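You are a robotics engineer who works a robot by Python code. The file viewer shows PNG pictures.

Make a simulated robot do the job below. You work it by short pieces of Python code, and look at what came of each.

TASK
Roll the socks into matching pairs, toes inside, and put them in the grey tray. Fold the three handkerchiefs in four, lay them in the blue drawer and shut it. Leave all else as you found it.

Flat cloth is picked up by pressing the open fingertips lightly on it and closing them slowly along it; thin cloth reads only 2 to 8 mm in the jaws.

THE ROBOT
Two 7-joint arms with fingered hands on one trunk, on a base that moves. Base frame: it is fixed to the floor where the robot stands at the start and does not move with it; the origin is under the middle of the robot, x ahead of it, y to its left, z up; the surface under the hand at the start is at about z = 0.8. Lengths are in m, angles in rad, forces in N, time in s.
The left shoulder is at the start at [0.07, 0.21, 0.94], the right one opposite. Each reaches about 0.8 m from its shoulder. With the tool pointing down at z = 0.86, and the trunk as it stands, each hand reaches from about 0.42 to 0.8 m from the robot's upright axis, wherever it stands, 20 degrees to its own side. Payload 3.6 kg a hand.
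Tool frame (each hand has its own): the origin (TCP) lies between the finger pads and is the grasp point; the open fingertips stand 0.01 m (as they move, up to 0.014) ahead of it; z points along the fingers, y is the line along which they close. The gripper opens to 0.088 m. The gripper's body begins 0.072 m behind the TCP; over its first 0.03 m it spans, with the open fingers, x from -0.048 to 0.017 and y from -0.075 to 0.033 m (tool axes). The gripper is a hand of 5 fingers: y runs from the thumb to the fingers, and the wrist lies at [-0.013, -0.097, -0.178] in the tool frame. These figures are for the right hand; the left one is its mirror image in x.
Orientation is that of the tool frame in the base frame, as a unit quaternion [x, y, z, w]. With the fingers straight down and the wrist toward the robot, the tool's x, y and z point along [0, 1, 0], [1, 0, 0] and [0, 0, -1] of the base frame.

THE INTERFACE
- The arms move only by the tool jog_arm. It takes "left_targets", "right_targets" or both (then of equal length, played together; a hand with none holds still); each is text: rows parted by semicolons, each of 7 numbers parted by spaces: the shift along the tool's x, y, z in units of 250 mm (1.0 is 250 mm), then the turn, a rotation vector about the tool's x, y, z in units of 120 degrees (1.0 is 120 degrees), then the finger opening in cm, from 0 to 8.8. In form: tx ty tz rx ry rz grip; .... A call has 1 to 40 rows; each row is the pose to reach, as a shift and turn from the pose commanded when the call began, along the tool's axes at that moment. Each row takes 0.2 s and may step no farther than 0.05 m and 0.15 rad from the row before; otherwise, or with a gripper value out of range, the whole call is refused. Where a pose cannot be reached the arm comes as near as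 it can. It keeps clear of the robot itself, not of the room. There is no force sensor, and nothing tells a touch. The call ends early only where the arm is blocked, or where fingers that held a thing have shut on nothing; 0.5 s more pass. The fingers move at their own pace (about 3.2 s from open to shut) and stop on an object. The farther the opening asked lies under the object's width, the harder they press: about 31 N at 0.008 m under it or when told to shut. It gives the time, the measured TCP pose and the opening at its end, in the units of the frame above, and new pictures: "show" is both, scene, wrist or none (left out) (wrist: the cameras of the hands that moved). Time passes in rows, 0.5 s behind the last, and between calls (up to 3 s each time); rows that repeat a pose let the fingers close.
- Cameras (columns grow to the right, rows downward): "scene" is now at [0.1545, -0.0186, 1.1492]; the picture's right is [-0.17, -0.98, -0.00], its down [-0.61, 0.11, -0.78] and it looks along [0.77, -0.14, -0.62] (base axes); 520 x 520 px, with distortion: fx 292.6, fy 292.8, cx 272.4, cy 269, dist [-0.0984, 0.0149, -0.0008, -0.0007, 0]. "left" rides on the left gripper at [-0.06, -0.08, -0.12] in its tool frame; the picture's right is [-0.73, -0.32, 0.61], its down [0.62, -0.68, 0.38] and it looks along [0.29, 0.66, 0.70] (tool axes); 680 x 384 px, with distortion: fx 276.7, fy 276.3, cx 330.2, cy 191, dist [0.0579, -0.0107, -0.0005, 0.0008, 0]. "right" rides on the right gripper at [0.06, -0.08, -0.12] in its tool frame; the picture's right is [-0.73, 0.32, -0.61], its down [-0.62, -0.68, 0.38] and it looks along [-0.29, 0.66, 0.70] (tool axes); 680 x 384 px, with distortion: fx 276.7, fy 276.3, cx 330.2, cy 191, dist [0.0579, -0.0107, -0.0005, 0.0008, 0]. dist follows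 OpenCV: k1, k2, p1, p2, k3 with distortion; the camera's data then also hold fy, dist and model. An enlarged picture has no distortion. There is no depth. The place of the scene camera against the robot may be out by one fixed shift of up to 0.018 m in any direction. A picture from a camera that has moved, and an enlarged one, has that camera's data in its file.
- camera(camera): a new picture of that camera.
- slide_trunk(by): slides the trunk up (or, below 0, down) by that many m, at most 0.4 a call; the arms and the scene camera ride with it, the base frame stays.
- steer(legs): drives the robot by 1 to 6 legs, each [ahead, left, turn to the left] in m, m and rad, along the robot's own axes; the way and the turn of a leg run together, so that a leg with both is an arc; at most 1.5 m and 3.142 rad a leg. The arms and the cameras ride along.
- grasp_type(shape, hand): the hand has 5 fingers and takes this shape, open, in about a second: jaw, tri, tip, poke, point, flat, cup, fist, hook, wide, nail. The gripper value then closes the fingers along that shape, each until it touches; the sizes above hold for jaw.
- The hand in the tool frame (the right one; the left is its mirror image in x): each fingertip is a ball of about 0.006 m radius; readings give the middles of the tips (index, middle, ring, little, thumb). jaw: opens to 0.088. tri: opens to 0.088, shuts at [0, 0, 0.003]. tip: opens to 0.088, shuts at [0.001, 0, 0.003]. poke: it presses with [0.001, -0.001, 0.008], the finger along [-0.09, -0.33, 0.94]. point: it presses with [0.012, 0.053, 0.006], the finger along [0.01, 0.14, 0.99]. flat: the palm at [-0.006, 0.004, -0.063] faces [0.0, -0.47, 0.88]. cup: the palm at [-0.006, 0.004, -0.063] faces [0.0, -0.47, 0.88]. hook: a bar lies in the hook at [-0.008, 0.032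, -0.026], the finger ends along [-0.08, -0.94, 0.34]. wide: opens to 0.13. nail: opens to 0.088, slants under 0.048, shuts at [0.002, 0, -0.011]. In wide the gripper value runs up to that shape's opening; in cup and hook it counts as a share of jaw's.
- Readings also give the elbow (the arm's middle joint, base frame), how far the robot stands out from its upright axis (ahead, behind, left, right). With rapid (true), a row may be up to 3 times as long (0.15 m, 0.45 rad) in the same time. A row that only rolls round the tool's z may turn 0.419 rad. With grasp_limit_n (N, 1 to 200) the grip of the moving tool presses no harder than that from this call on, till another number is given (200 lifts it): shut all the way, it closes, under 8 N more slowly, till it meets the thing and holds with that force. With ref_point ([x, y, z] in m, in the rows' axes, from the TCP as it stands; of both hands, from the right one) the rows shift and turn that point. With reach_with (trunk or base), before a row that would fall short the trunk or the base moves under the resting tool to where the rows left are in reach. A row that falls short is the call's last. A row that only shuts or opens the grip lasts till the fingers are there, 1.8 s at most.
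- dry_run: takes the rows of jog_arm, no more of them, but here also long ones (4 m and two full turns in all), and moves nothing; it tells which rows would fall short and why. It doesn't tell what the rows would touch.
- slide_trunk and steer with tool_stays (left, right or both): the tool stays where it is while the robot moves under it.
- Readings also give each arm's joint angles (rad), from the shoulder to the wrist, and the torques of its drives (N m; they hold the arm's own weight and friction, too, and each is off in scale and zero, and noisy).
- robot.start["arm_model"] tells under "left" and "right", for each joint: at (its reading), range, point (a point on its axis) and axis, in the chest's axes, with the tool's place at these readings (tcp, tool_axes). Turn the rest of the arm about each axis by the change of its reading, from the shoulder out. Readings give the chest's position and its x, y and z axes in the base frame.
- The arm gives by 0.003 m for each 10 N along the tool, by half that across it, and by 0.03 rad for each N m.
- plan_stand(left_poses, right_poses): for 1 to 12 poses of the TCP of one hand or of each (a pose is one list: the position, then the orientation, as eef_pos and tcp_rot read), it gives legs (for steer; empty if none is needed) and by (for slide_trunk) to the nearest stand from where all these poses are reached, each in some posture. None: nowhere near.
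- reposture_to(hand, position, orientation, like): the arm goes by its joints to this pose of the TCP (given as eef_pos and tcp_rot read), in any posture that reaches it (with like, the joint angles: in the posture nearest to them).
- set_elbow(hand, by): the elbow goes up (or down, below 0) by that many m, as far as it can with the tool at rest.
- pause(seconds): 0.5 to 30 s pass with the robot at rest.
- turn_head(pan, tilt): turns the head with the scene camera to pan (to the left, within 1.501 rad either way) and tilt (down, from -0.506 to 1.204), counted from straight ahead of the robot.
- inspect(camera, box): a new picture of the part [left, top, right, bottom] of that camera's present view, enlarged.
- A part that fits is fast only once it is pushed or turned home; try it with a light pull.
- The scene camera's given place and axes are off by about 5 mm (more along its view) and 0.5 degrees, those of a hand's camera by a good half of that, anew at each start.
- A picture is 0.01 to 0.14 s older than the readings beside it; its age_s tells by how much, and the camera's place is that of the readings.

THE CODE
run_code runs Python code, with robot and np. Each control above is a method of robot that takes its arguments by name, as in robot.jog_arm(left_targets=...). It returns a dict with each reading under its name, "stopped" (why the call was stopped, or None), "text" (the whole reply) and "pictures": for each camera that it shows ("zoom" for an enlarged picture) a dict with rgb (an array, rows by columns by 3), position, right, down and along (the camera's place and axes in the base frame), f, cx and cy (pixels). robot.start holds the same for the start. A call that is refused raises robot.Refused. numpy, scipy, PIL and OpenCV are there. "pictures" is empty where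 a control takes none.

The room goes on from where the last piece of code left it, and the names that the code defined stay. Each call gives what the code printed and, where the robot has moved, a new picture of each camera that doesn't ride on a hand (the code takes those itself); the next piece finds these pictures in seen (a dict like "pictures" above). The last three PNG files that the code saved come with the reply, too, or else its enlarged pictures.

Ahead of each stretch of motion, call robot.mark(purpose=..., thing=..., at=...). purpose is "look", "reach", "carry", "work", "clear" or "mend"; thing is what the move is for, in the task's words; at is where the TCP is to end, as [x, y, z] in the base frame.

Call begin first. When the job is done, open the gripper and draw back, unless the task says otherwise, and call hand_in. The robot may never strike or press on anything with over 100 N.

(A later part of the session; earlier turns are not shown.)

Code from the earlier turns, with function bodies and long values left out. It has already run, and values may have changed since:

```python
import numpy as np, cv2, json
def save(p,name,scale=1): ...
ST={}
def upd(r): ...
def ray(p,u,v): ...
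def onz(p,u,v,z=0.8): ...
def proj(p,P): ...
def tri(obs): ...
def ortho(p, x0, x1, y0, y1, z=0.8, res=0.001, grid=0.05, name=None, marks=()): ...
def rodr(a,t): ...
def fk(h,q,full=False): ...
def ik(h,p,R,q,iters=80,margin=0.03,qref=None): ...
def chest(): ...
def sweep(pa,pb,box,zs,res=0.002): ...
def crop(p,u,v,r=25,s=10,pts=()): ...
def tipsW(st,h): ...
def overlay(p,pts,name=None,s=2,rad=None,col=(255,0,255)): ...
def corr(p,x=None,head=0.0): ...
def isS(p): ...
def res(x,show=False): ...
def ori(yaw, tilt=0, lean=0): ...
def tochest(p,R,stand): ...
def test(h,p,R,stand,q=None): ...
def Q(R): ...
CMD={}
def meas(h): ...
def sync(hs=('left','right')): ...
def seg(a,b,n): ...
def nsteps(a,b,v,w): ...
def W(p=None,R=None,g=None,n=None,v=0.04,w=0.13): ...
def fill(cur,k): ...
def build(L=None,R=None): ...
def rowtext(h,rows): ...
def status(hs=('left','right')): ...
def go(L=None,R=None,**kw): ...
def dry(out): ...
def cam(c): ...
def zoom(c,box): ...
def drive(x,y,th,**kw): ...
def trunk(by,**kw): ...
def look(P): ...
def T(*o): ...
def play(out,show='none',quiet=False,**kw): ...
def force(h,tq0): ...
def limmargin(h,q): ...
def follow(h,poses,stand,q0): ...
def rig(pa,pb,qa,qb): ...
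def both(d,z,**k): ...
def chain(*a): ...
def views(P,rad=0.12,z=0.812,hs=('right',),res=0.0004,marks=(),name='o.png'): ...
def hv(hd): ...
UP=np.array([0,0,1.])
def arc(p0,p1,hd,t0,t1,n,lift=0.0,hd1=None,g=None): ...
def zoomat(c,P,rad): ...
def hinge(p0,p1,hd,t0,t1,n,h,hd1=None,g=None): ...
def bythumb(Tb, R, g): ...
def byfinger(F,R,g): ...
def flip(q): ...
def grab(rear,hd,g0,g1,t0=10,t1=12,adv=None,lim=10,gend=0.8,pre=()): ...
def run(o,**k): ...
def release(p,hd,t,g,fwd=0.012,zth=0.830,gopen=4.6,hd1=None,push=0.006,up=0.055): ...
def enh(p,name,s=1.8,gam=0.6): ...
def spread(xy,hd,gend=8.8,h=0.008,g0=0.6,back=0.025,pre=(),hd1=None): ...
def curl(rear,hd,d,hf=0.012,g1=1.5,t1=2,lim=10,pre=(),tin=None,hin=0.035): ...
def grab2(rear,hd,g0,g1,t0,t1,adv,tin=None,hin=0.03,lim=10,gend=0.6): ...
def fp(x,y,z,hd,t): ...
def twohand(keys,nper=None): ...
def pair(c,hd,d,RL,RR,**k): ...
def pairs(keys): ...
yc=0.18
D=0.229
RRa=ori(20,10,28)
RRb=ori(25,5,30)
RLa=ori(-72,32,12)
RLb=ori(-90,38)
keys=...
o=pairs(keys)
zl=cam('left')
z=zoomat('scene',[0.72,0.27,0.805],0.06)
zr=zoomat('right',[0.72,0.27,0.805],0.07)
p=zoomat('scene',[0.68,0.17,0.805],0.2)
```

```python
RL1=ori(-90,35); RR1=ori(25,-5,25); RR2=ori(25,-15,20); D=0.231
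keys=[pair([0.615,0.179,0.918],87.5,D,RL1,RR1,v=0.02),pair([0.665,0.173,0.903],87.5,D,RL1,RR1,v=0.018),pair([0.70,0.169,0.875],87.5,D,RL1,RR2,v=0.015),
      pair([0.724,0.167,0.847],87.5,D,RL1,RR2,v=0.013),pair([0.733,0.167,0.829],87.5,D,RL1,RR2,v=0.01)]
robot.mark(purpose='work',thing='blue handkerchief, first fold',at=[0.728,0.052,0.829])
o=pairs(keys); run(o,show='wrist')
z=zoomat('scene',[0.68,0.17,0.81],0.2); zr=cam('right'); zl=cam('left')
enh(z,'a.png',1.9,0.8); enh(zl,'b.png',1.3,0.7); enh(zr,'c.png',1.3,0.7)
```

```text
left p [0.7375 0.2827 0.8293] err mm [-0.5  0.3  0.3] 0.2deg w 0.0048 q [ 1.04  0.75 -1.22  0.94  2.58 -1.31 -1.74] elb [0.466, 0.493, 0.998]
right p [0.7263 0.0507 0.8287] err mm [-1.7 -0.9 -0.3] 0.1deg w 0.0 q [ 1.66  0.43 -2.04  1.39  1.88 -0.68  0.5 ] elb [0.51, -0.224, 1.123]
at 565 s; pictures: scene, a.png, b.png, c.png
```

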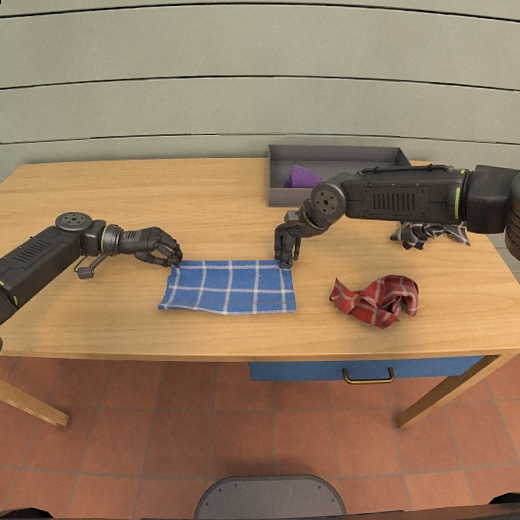

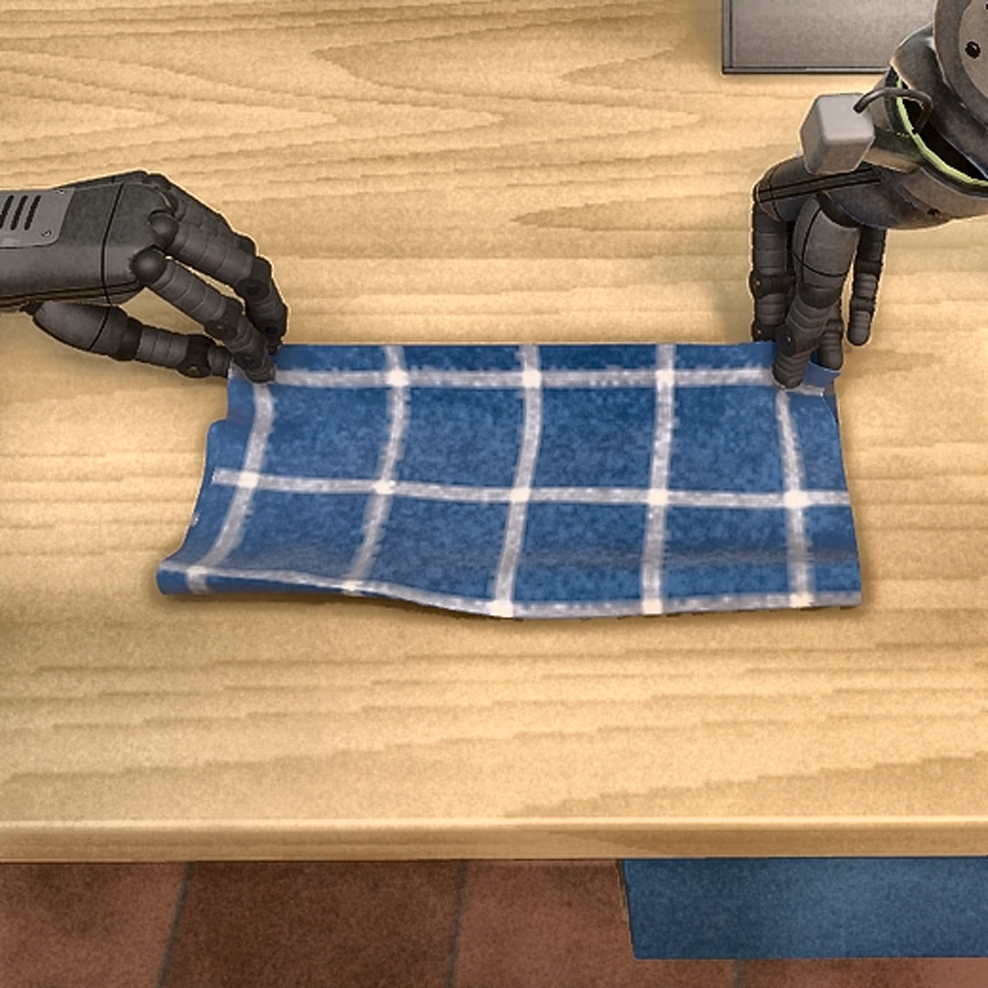

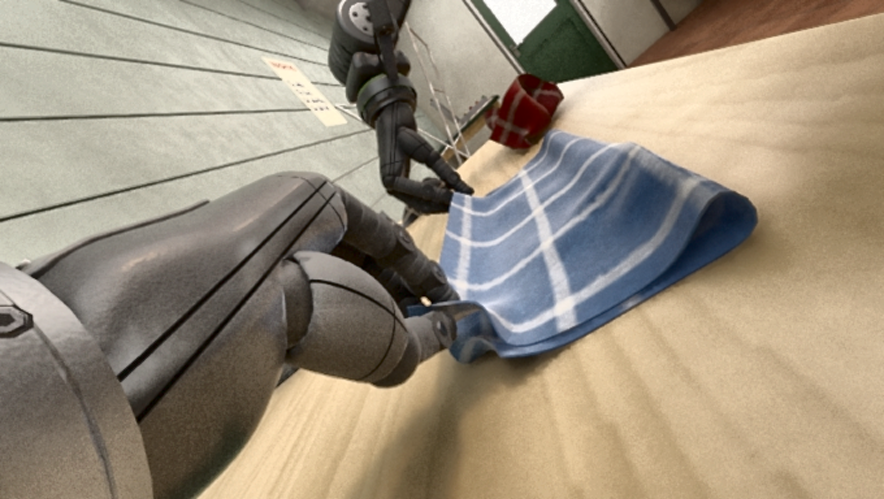

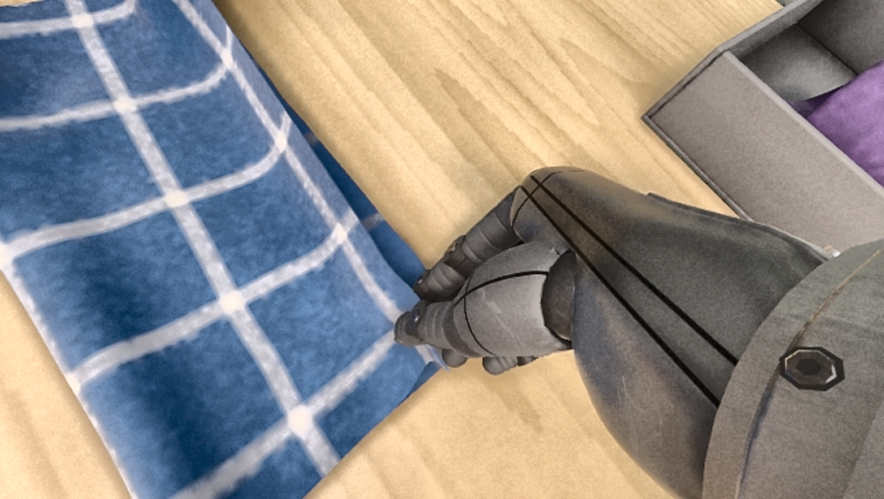

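```python
robot.mark(purpose='clear',thing='blue handkerchief',at=[0.70,0.33,0.88])
pl=CMD['left'][0].copy(); pr=CMD['right'][0].copy()
o=build(L=[W(pl+[-0.002,0,-0.003],n=1),W(pl+[-0.002,0.002,0.0],g=2.2,n=5),W(pl+[-0.002,0.035,0.004],ori(-90,30),2.6,v=0.012),W(np.array([0.70,0.33,0.89]),ori(-88,5),5.0,v=0.025)],
        R=[W(pr+[-0.001,0,-0.003],n=1),W(pr+[0.008,0.0,-0.001],g=2.4,n=5),W(pr+[0.016,-0.022,0.018],g=3.0,v=0.012),W(np.array([0.70,-0.005,0.92]),ori(40,5,10),3.5,v=0.025)])
run(o,show='wrist')
z=zoomat('scene',[0.68,0.17,0.81],0.2); zr=cam('right'); zl=cam('left')
ortho(z,0.56,0.81,-0.02,0.36,z=0.808,res=0.0004,grid=0.02,name='a.png'); enh(zl,'b.png',1.4,0.7); enh(zr,'c.png',1.4,0.7)
```

```text
left p [0.6993 0.3311 0.8907] err mm [-0.7  1.1  0.7] 0.4deg w 0.05 q [ 1.37  1.03 -1.44  1.48  2.15 -1.19 -1.21] elb [0.433, 0.553, 1.078]
right p [ 0.698  -0.0061  0.92  ] err mm [-2.  -1.1  0. ] 0.2deg w 0.0344 q [ 1.86  0.79 -2.04  1.82  1.68 -0.52  0.29] elb [0.444, -0.317, 1.166]
at 568 s; pictures: scene, a.png, b.png, c.png
```

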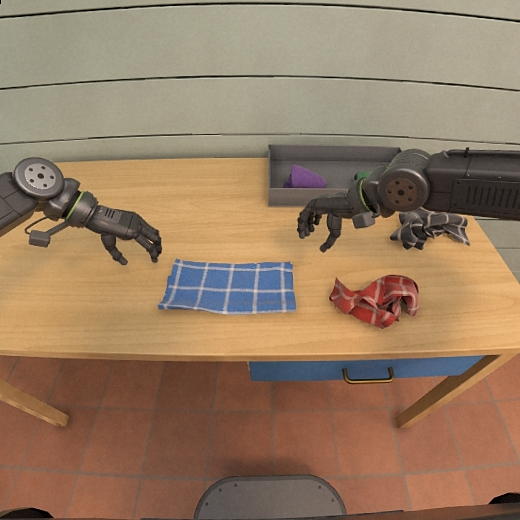

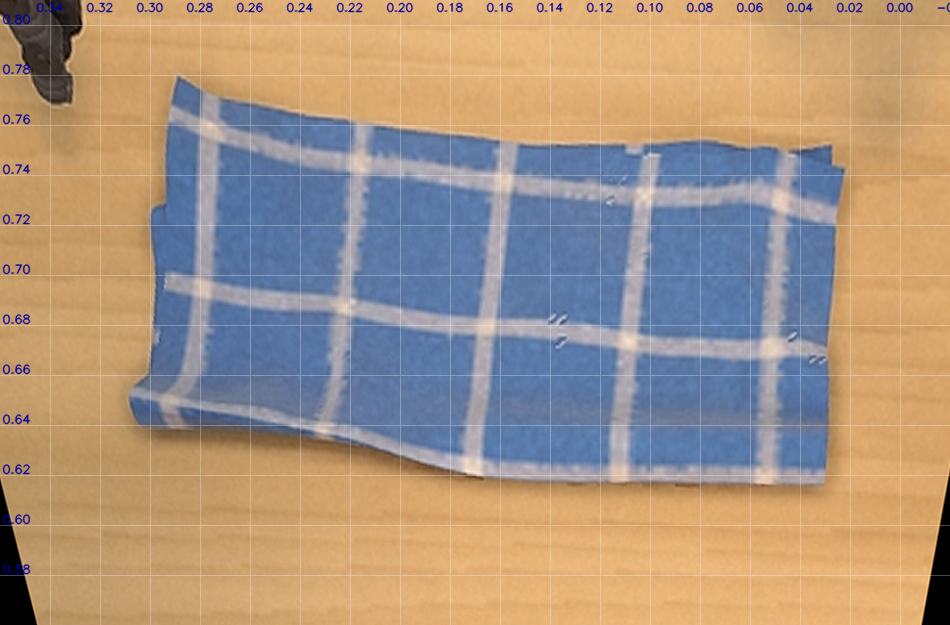

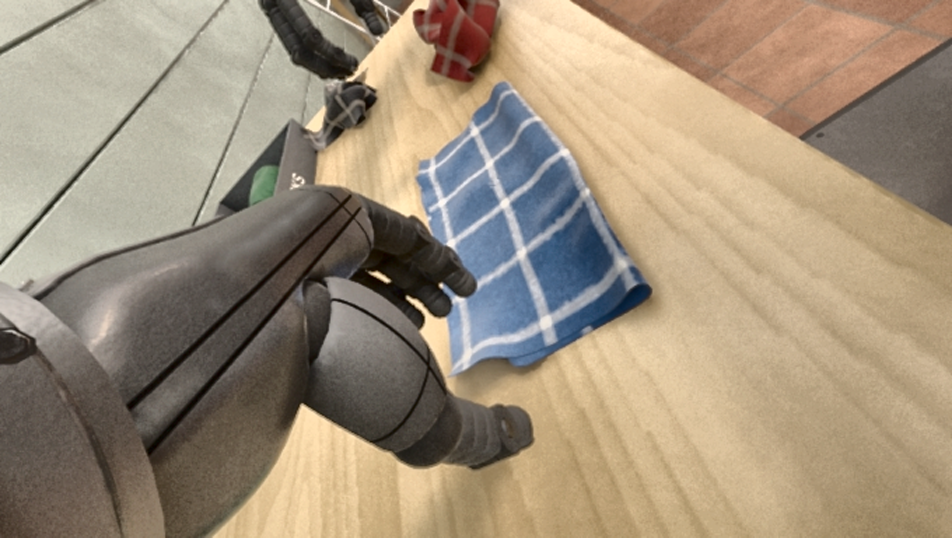

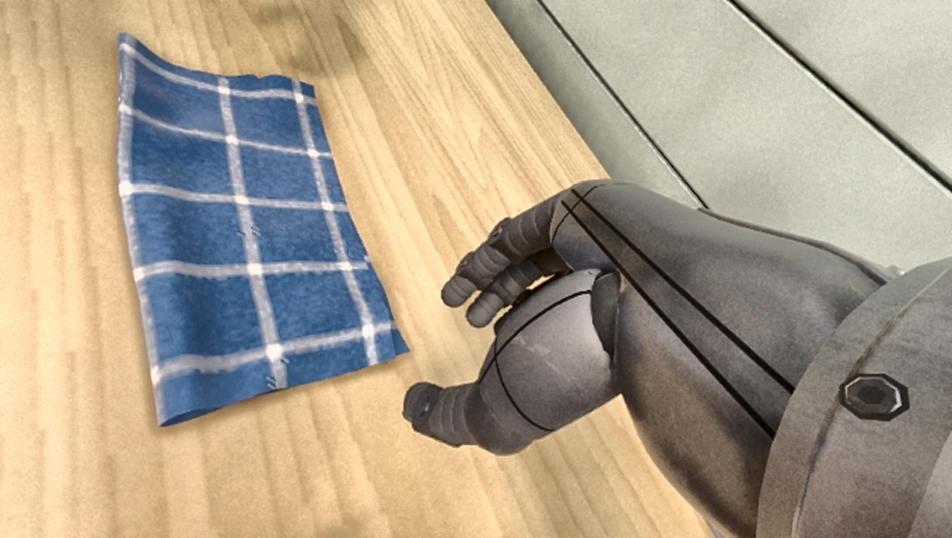

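```python
def pleat(h,Tb,hd,g0,zf=0.809,zt=0.8065,share=1.0,gend=0.6,hin=0.025,step=0.45,pre=()):
    # thumb starts at Tb(xy); share = part of the closing travel done by the thumb
    u=hv(hd); s0=g0/100+0.0125; F0=np.array([Tb[0],Tb[1],0])+s0*u
    def pose(g):
        s=g/100+0.0125; t=min(12,np.degrees(np.arcsin((zf-zt+0.001)/s))); R=ori(hd,t)
        F=F0-(1-share)*(s0-s)*u; F[2]=zf
        return byfinger(F,R,g),R
    p,R=pose(g0); ks=list(pre)+[W(p+hin*UP,R,g0),W(p+0.006*UP,v=0.012),W(p,n=2)]
    for g in np.linspace(g0,gend,int(np.ceil((g0-gend)/step))+1)[1:]:
        p,R=pose(g); ks.append(W(p,R,g))
    ks.append(W(g=0.0,n=2))
    return ks
robot.mark(purpose='reach',thing='blue handkerchief, left end',at=[0.692,0.245,0.812])
ks=pleat('left',[0.695,0.294],-93,5.0,share=0.85)
run(build(L=ks),show='wrist',grasp_limit_n=12)
z=zoomat('scene',[0.69,0.25,0.81],0.09); zl=zoomat('left',[0.69,0.245,0.815],0.07); zr=zoomat('right',[0.69,0.245,0.815],0.1)
enh(z,'a.png',1.6,0.8); enh(zl,'b.png',1.4,0.7); enh(zr,'c.png',1.4,0.7); print(tipsW(ST,'left').round(3))
```

```text
left p [0.6918 0.2477 0.8134] err mm [-0.8  0.1  3.2] 0.2deg w 0.0015 q [ 1.19  0.86 -1.44  1.43  2.17 -1.02 -1.32] elb [0.459, 0.517, 1.032]
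[[0.686 0.241 0.811]
 [0.701 0.242 0.811]
 [0.716 0.246 0.813]
 [0.728 0.246 0.824]
 [0.692 0.255 0.81 ]]
at 573 s; pictures: scene, a.png, b.png, c.png
```

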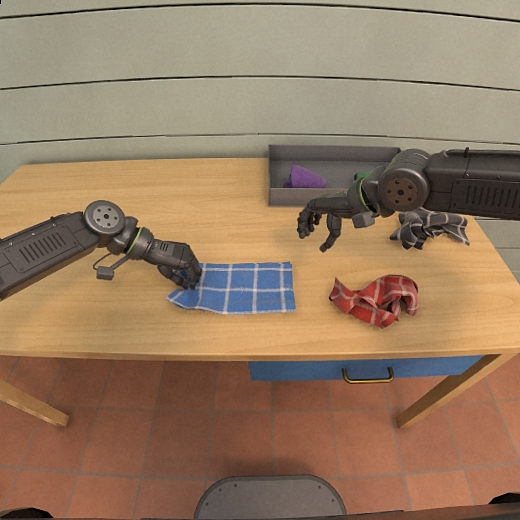

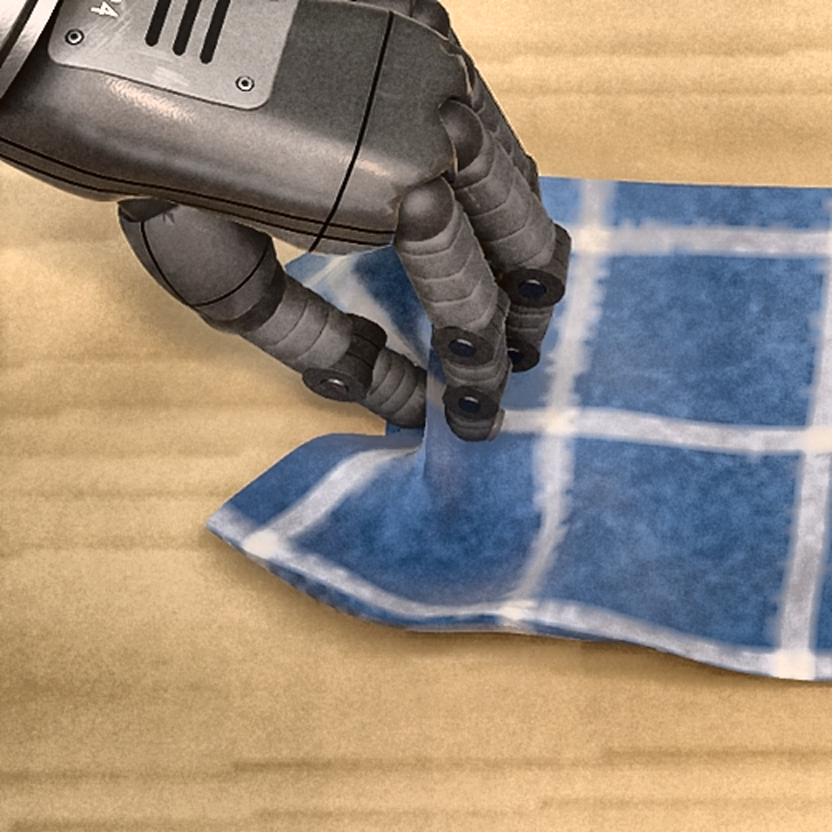

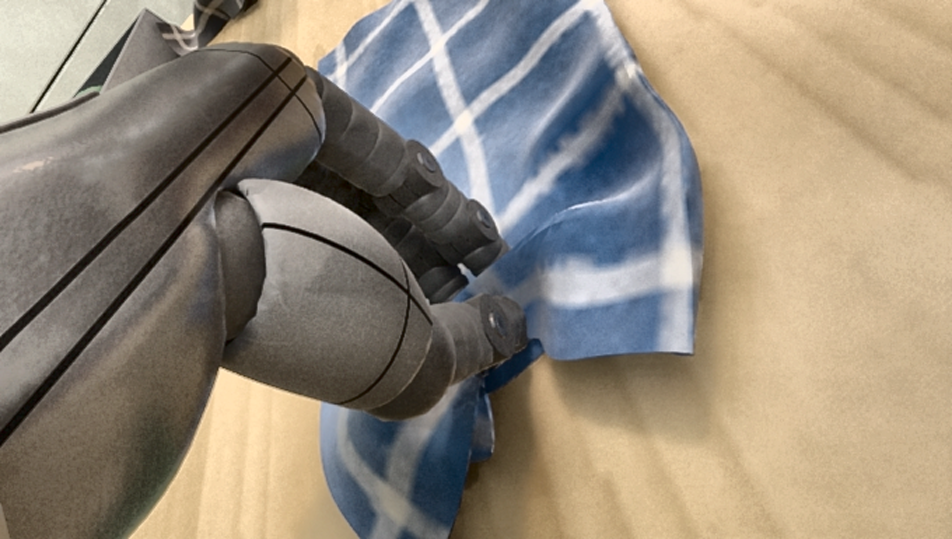

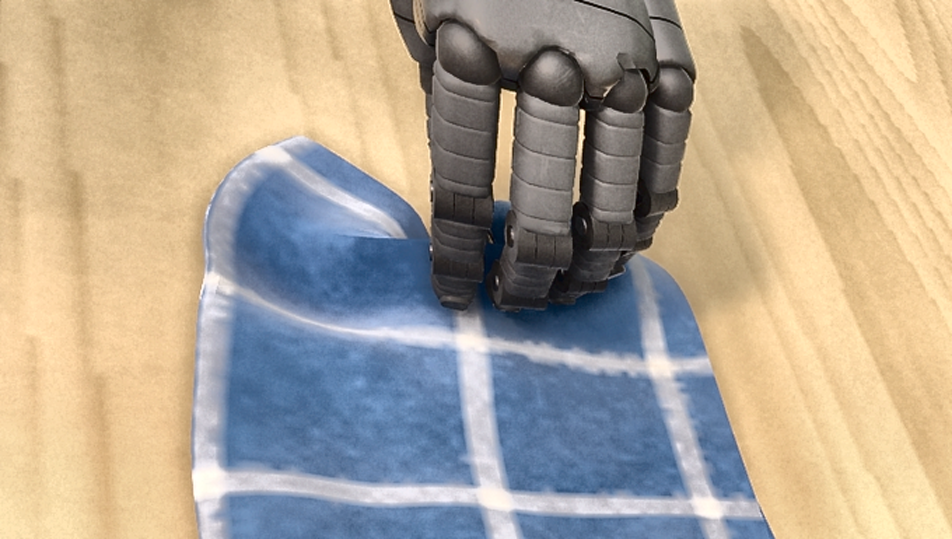

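```python
robot.mark(purpose='work',thing='blue handkerchief, second fold',at=[0.688,0.225,0.85])
p0=CMD['left'][0].copy()
run(build(L=[W(p0+[0,-0.003,0.015],ori(-93,6),v=0.008),W(p0+[-0.001,-0.018,0.04],ori(-93,-5),v=0.01)]),show='wrist')
z=zoomat('scene',[0.69,0.23,0.83],0.1); zl=cam('left'); zr=zoomat('right',[0.69,0.23,0.83],0.1)
enh(z,'a.png',1.6,0.8); enh(zl,'b.png',1.4,0.7); enh(zr,'c.png',1.4,0.7); print(tipsW(ST,'left').round(3))
```

```text
left p [0.6907 0.2298 0.851 ] err mm [-0.9  0.2  0.8] 0.3deg w 0.0 q [ 1.42  0.8  -1.58  1.56  1.92 -1.08 -0.95] elb [0.484, 0.501, 1.076]
[[0.687 0.225 0.846]
 [0.699 0.225 0.848]
 [0.715 0.23  0.852]
 [0.726 0.227 0.862]
 [0.691 0.238 0.85 ]]
at 575 s; pictures: scene, a.png, b.png, c.png
```

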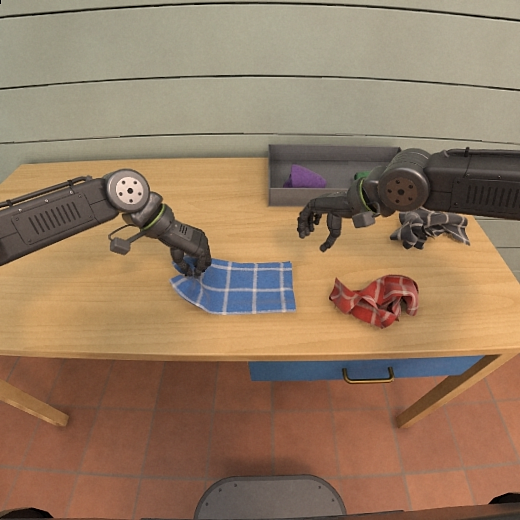

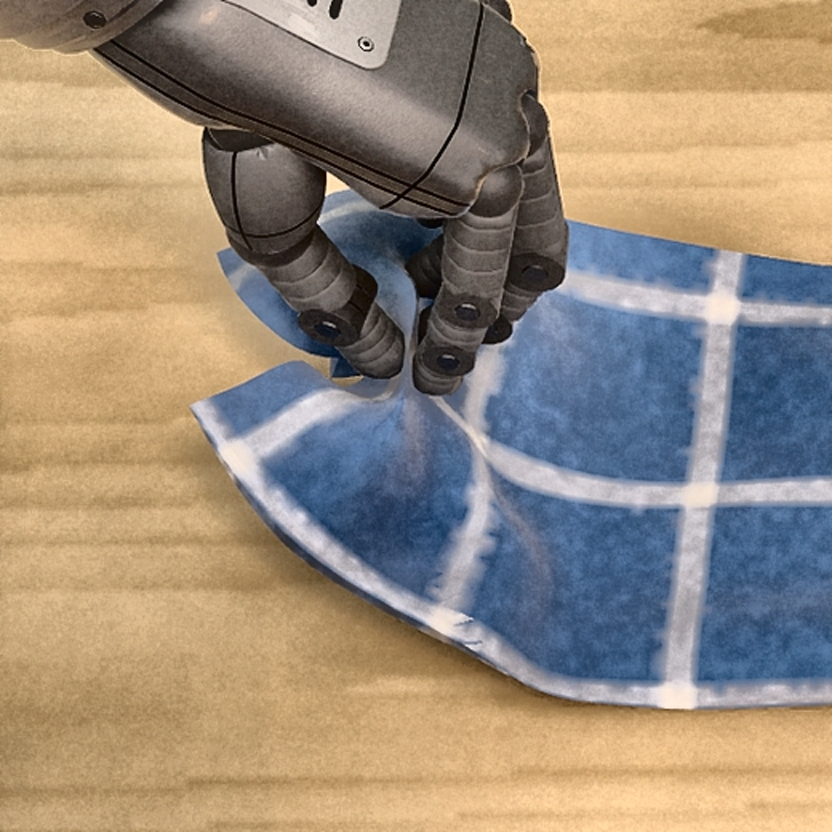

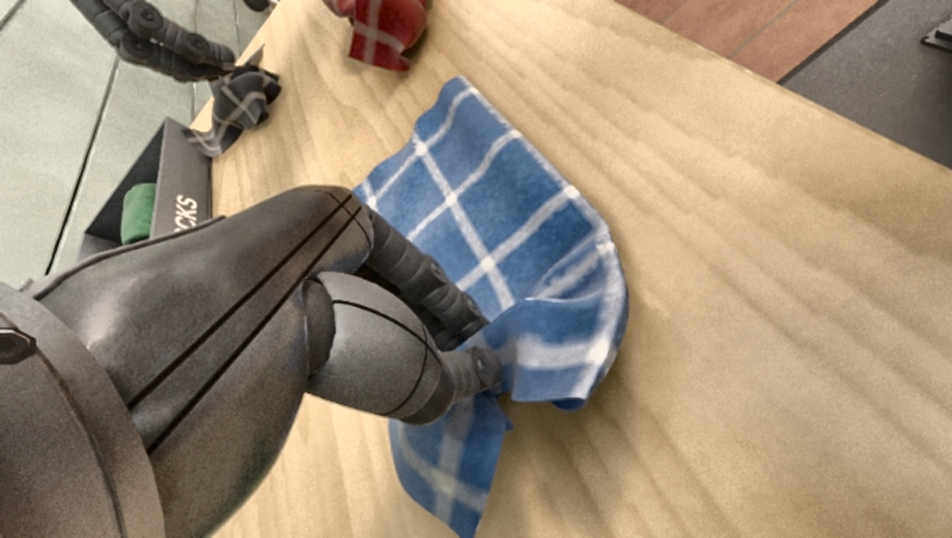

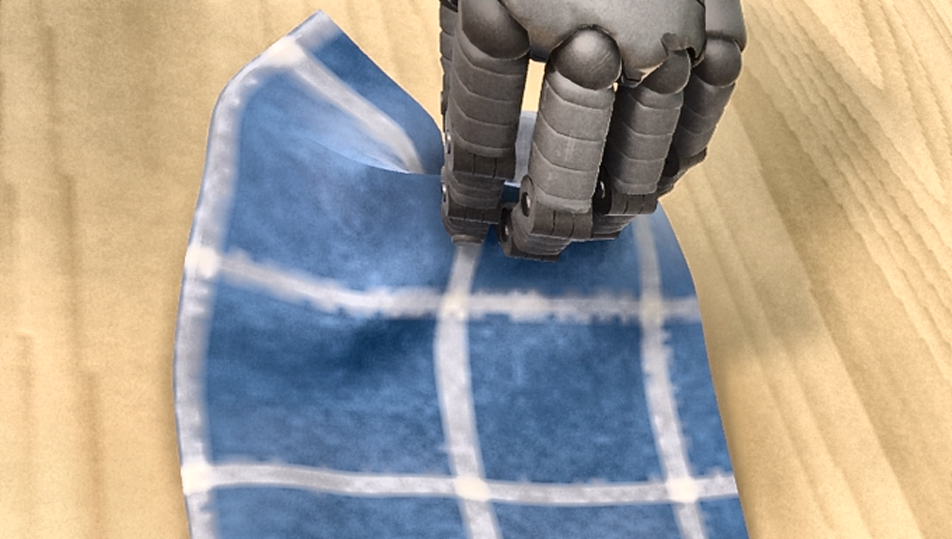

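```python
robot.mark(purpose='work',thing='blue handkerchief, second fold',at=[0.679,0.125,0.868])
run(build(L=[W(np.array([0.688,0.20,0.868]),ori(-92,-20),v=0.015),W(np.array([0.684,0.165,0.877]),ori(-90,-35),v=0.015),W(np.array([0.679,0.125,0.868]),ori(-90,-48),v=0.015)],
          R=[W(np.array([0.70,-0.07,0.95]),ori(45,5,10)),W(np.array([0.70,-0.15,0.96]),ori(50,5,10)),W()]),show='wrist')
z=zoomat('scene',[0.68,0.14,0.84],0.13); zl=cam('left'); zr=zoomat('right',[0.68,0.13,0.84],0.12)
enh(z,'a.png',1.6,0.8); enh(zl,'b.png',1.4,0.7); enh(zr,'c.png',1.4,0.7); print(tipsW(ST,'left').round(3))
```

```text
left p [0.678  0.125  0.8695] err mm [-1.   0.   1.5] 0.4deg w 0.0 q [ 1.79  0.07 -2.08  1.29  1.86 -1.34 -0.41] elb [0.546, 0.296, 1.164]
right p [ 0.6984 -0.1518  0.9593] err mm [-1.6 -1.8 -0.7] 0.4deg w 0.0348 q [ 1.78  1.07 -1.82  1.6   2.18 -0.91 -0.54] elb [0.383, -0.37, 1.14]
[[0.674 0.125 0.863]
 [0.687 0.124 0.865]
 [0.702 0.126 0.871]
 [0.714 0.117 0.877]
 [0.678 0.131 0.874]]
at 578 s; pictures: scene, a.png, b.png, c.png
```

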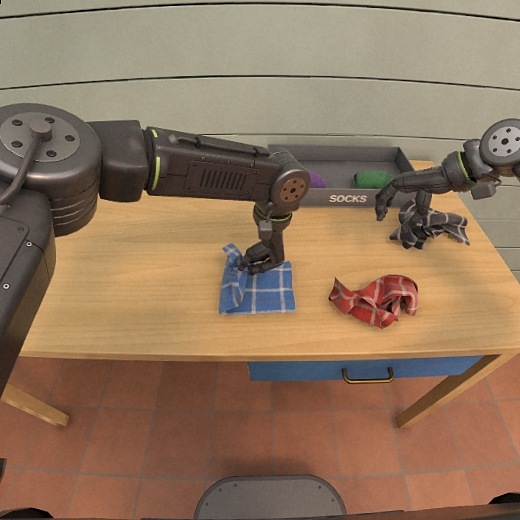

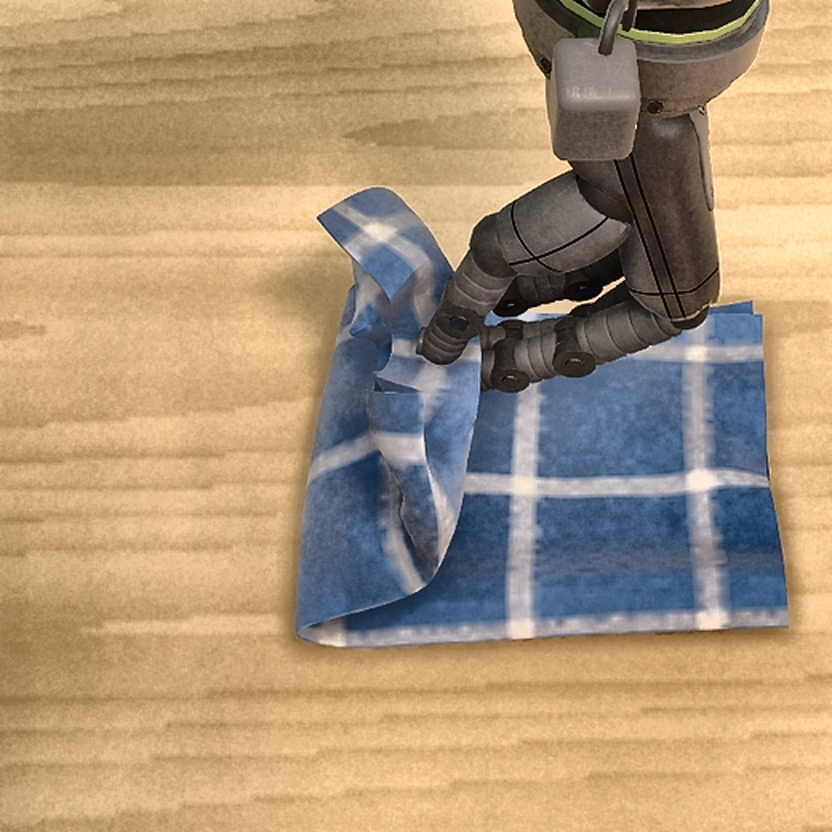

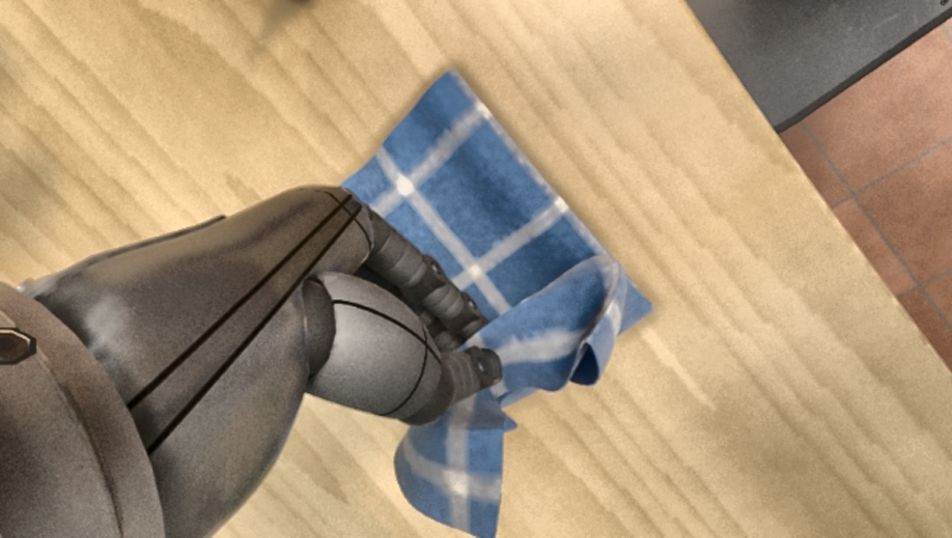

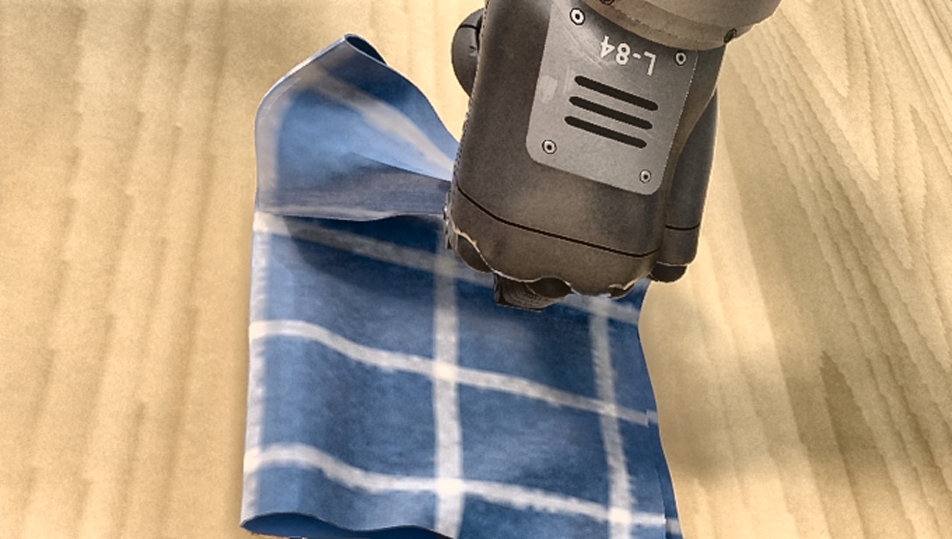

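```python
Rf=ori(-90,-55); pf=np.array([0.674,0.085,0.836])
F=pf+Rf[:,1]*0.006+Rf[:,2]*0.003
ks=[W(np.array([0.676,0.10,0.855]),ori(-90,-53),v=0.012),W(pf,Rf,v=0.01)]
run(build(L=ks),show='wrist')
z=zoomat('scene',[0.68,0.10,0.83],0.11); enh(z,'a.png',1.6,0.8)
ks=[W(byfinger(F,Rf,g),Rf,g) for g in np.linspace(0.8,4.8,9)]+[W(n=1)]
run(build(L=ks),show='wrist')
z=zoomat('scene',[0.68,0.10,0.83],0.11); zl=cam('left')
enh(z,'b.png',1.6,0.8); enh(zl,'c.png',1.4,0.7); print(tipsW(ST,'left').round(3))
```

```text
left p [0.6734 0.0849 0.8373] err mm [-0.6 -0.1  1.3] 0.4deg w 0.0 q [ 1.7  -0.16 -2.16  1.04  1.88 -1.41 -0.42] elb [0.538, 0.226, 1.133]
left p [0.6736 0.0985 0.8568] err mm [-0.4 -0.3  1.1] 0.4deg w 0.0462 q [ 1.76 -0.11 -2.16  1.12  1.91 -1.4  -0.42] elb [0.54, 0.241, 1.153]
[[0.669 0.084 0.831]
 [0.682 0.083 0.83 ]
 [0.696 0.081 0.832]
 [0.709 0.071 0.836]
 [0.674 0.119 0.881]]
at 582 s; pictures: scene, a.png, b.png, c.png
```

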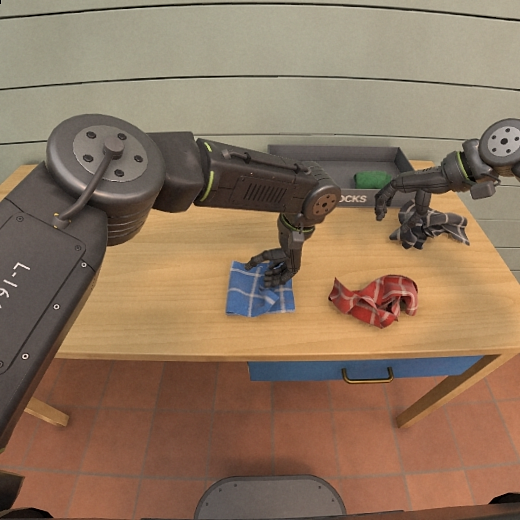

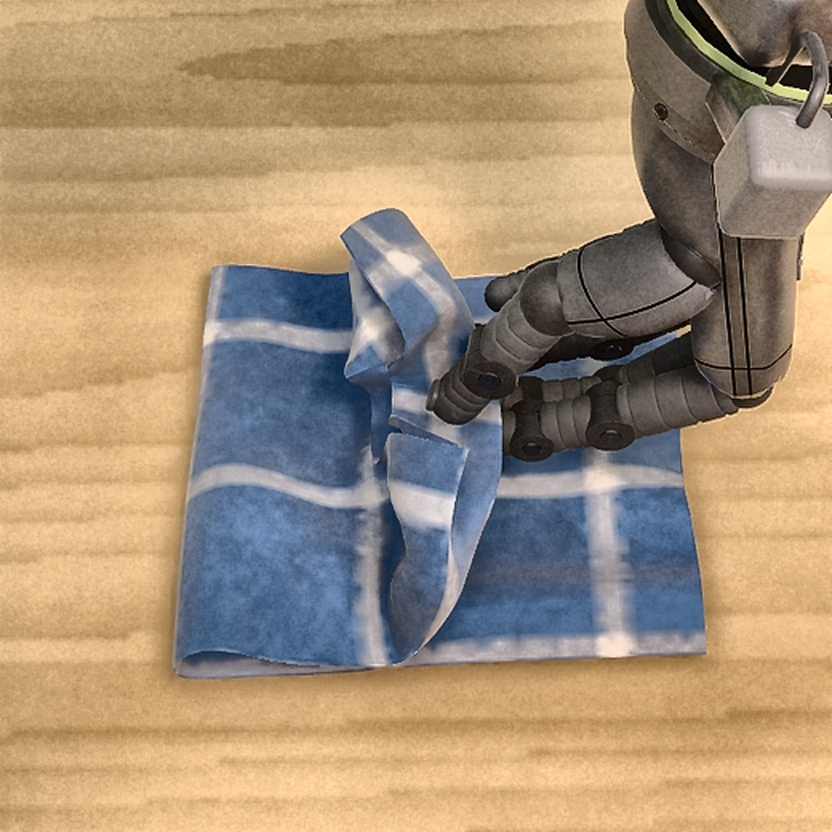

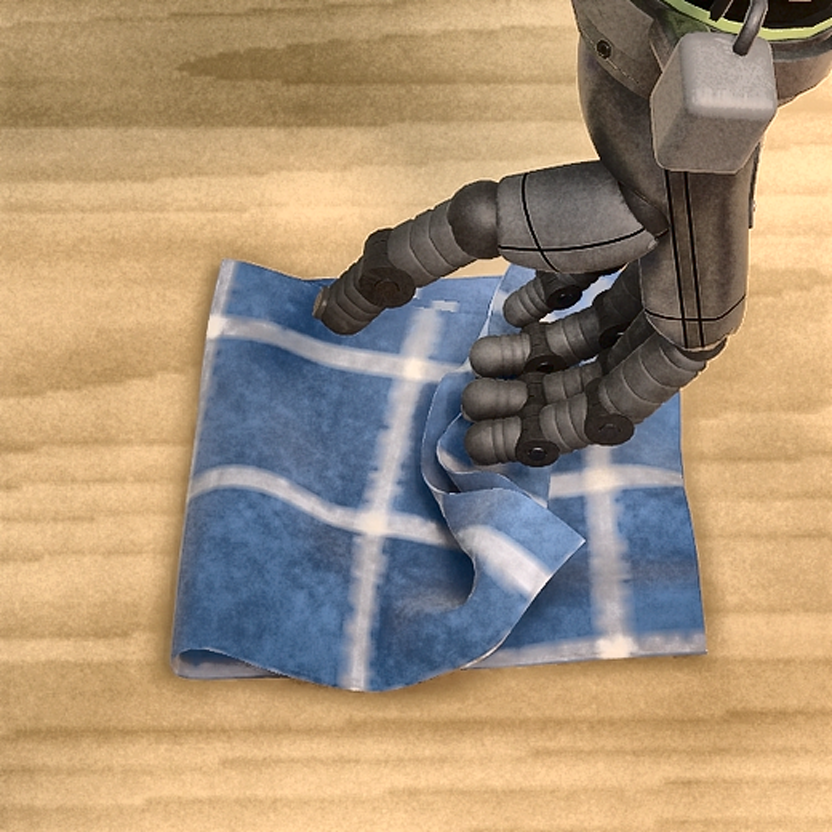

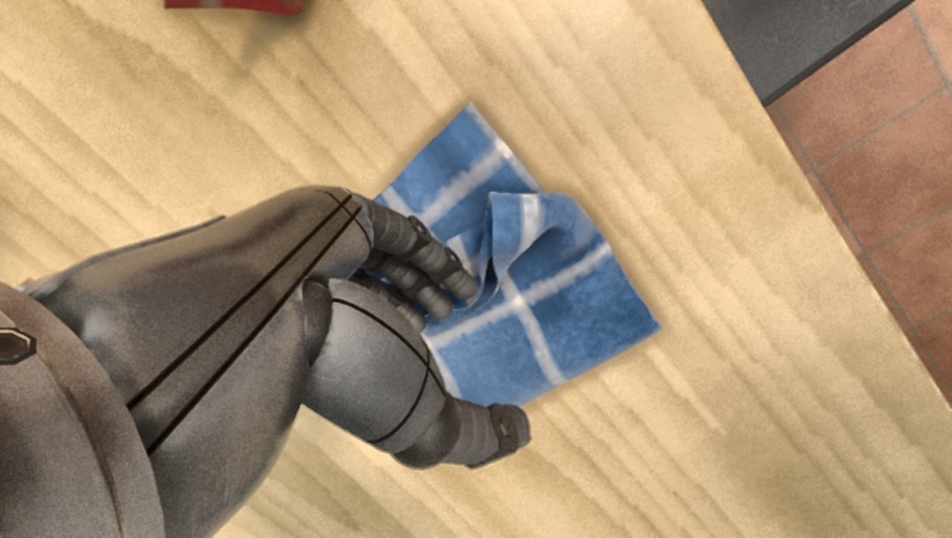

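```python
robot.mark(purpose='clear',thing='blue handkerchief',at=[0.675,0.03,0.90])
p=CMD['left'][0].copy()
run(build(L=[W(p+[-0.002,-0.035,0.0],ori(-90,-50),v=0.012),W(p+[-0.003,-0.068,0.006],ori(-88,-40),v=0.015),W(np.array([0.67,0.03,0.905]),ori(-75,-10),v=0.025,w=0.149)],
          R=[W(np.array([0.69,-0.19,0.96])),W(),W()]),show='wrist')
z=zoomat('scene',[0.68,0.10,0.82],0.11); zl=cam('left'); zr=zoomat('right',[0.68,0.09,0.82],0.11)
enh(z,'a.png',1.6,0.8); enh(zl,'b.png',1.4,0.7); enh(zr,'c.png',1.4,0.7)
```

```text
left p [0.6691 0.0305 0.9065] err mm [-0.9  0.5  1.5] 0.1deg w 0.0462 q [ 1.7   0.3  -1.78  1.54  1.73 -0.93 -0.06] elb [0.545, 0.363, 1.144]
right p [ 0.6886 -0.1912  0.9599] err mm [-1.4 -1.2 -0.1] 0.4deg w 0.0348 q [ 1.77  1.14 -1.79  1.57  2.21 -0.99 -0.64] elb [0.364, -0.382, 1.134]
at 585 s; pictures: scene, a.png, b.png, c.png
```

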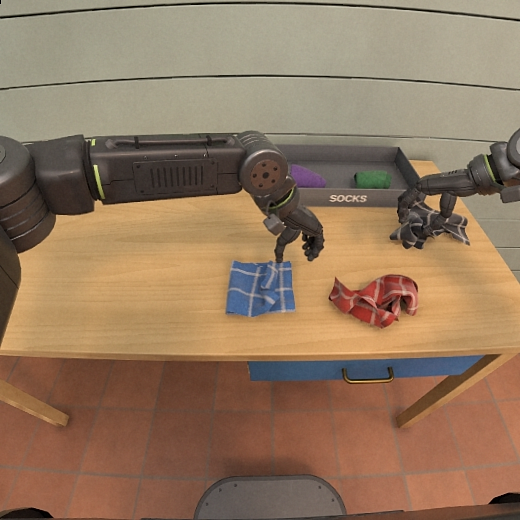

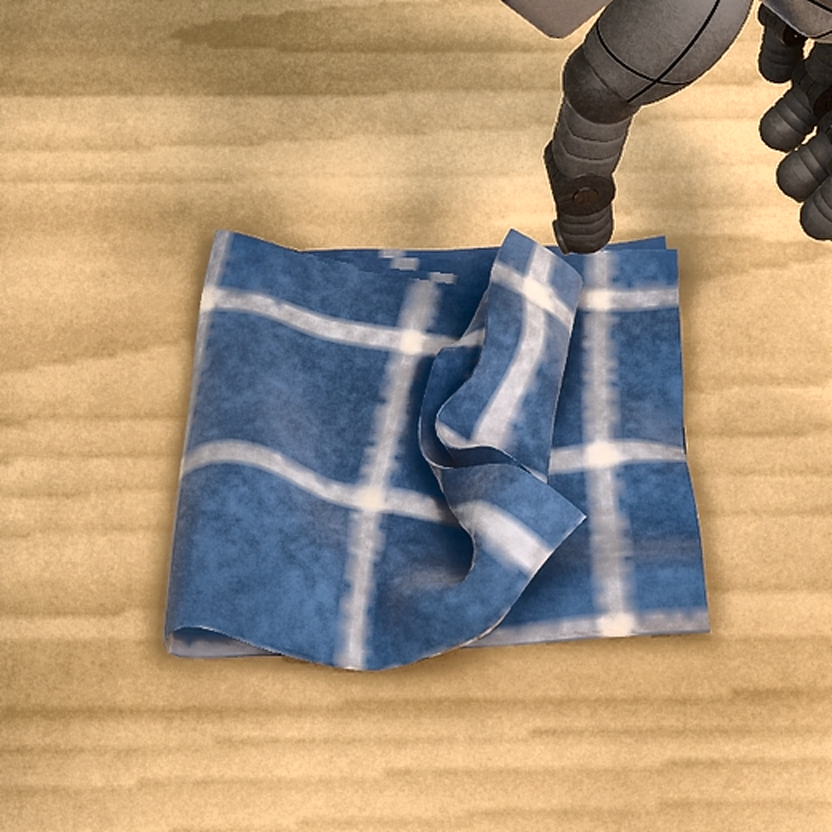

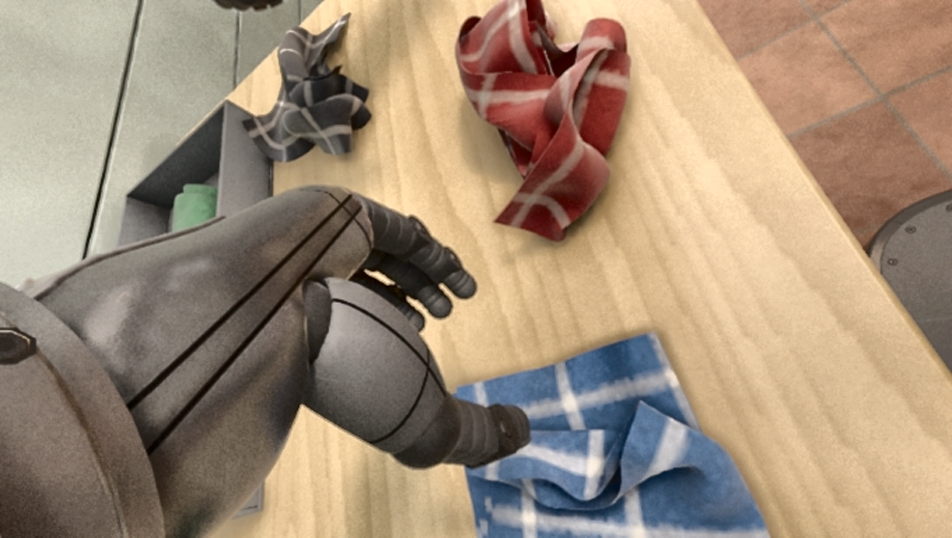

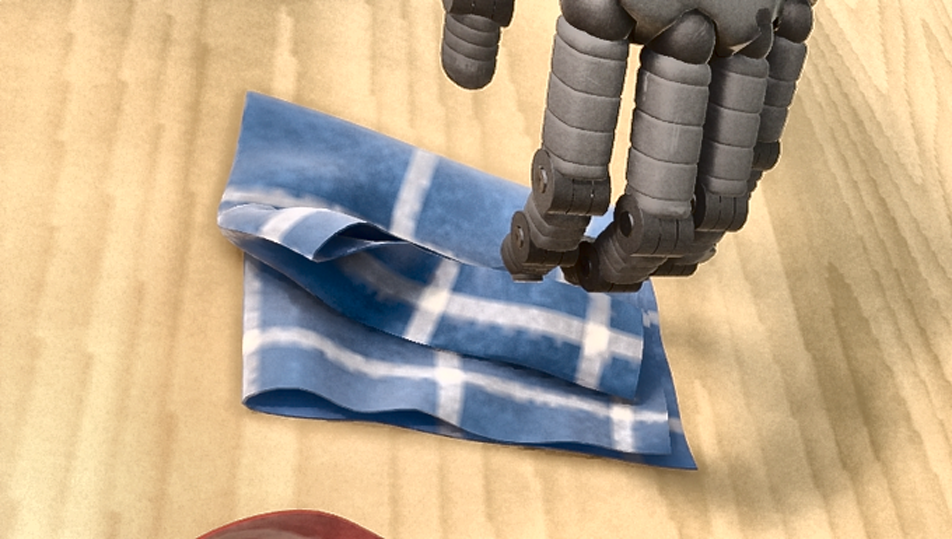

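```python
print('near corner'); T((z,586,517,1.6),(zl,640,402,1.4),(zr,315,261,1.4))
print('far corner'); T((z,512,229,1.6),(zr,643,287,1.4))
print('far cross'); T((z,537,297,1.6),(zr,596,338,1.4))
print('inner edge at mid stripe'); T((z,440,432,1.6),(zl,588,498,1.4),(zr,445,262,1.4))
print('inner cross mid'); T((z,490,445,1.6),(zl,597,463,1.4),(zr,435,301,1.4))
print('outer edge leftmost'); T((z,420,420,1.6),(zl,580,510,1.4))
print('top cross a'); T((z,370,497,1.6),(zl,639,520,1.4))
print('base near corner'); T((z,710,632,1.6),(zl,654,333,1.4),(zr,243,405,1.4))
print('base far corner'); T((z,677,249,1.6),(zr,668,454,1.4))
print('base far corner lower'); T((z,664,236,1.6),(zr,697,470,1.4))
print('spine near'); T((z,166,640,1.6),(zr,247,92,1.4))
ortho(z,0.58,0.80,-0.02,0.22,z=0.815,res=0.0003,grid=0.02,name='a.png');
```

```text
near corner
[0.6316 0.0625 0.8351] [2.3 2.4 1.2]
far corner
[0.7293 0.0731 0.8404] [1.2 1.2]
far cross
[0.7185 0.0664 0.8211] [0.7 0.7]
inner edge at mid stripe
[0.6743 0.0972 0.8178] [2.3 2.7 2.7]
inner cross mid
[0.6695 0.0837 0.8126] [4.6 4.  2.7]
outer edge leftmost
[0.6793 0.1022 0.8208] [1.6 1.6]
top cross a
[0.6559 0.113  0.8171] [1.8 1.8]
base near corner
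[0.6157 0.031  0.8038] [2.3 2.  2. ]
base far corner
[0.7404 0.0239 0.8122] [1.9 1.9]
base far corner lower
[0.7544 0.0258 0.8033] [1.5 1.5]
spine near
[0.6169 0.1661 0.8155] [0.6 0.6]
at 585 s; pictures: a.png
```

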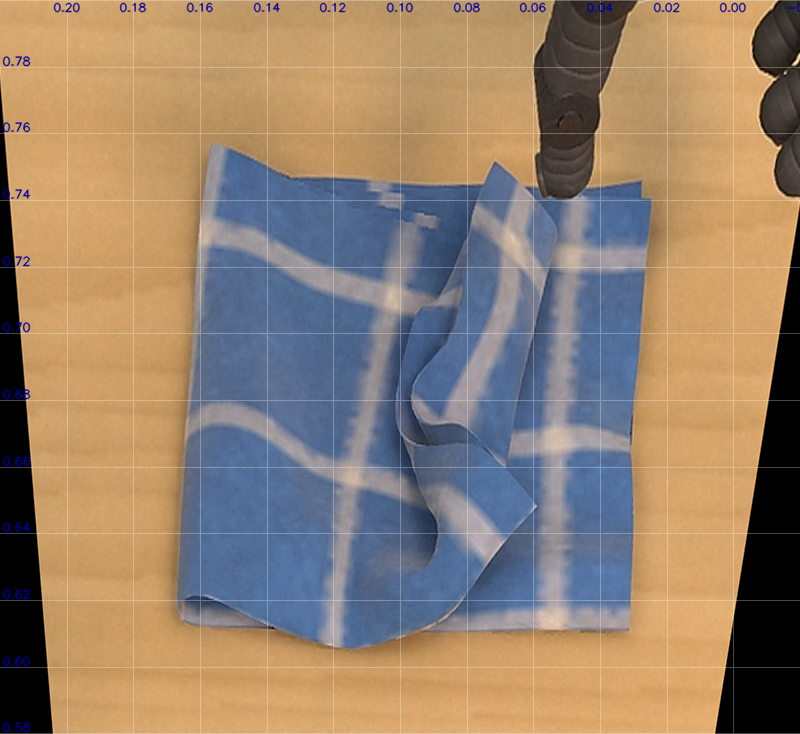

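```python
P=[0.64,0.075,0.83]
z1=zoomat('scene',P,0.045); zl1=zoomat('left',P,0.045); zr1=zoomat('right',P,0.045)
enh(z1,'a.png',1.4,0.8); enh(zl1,'b.png',1.4,0.7); enh(zr1,'c.png',1.4,0.7)
```

```text
at 585 s; pictures: a.png, b.png, c.png
```

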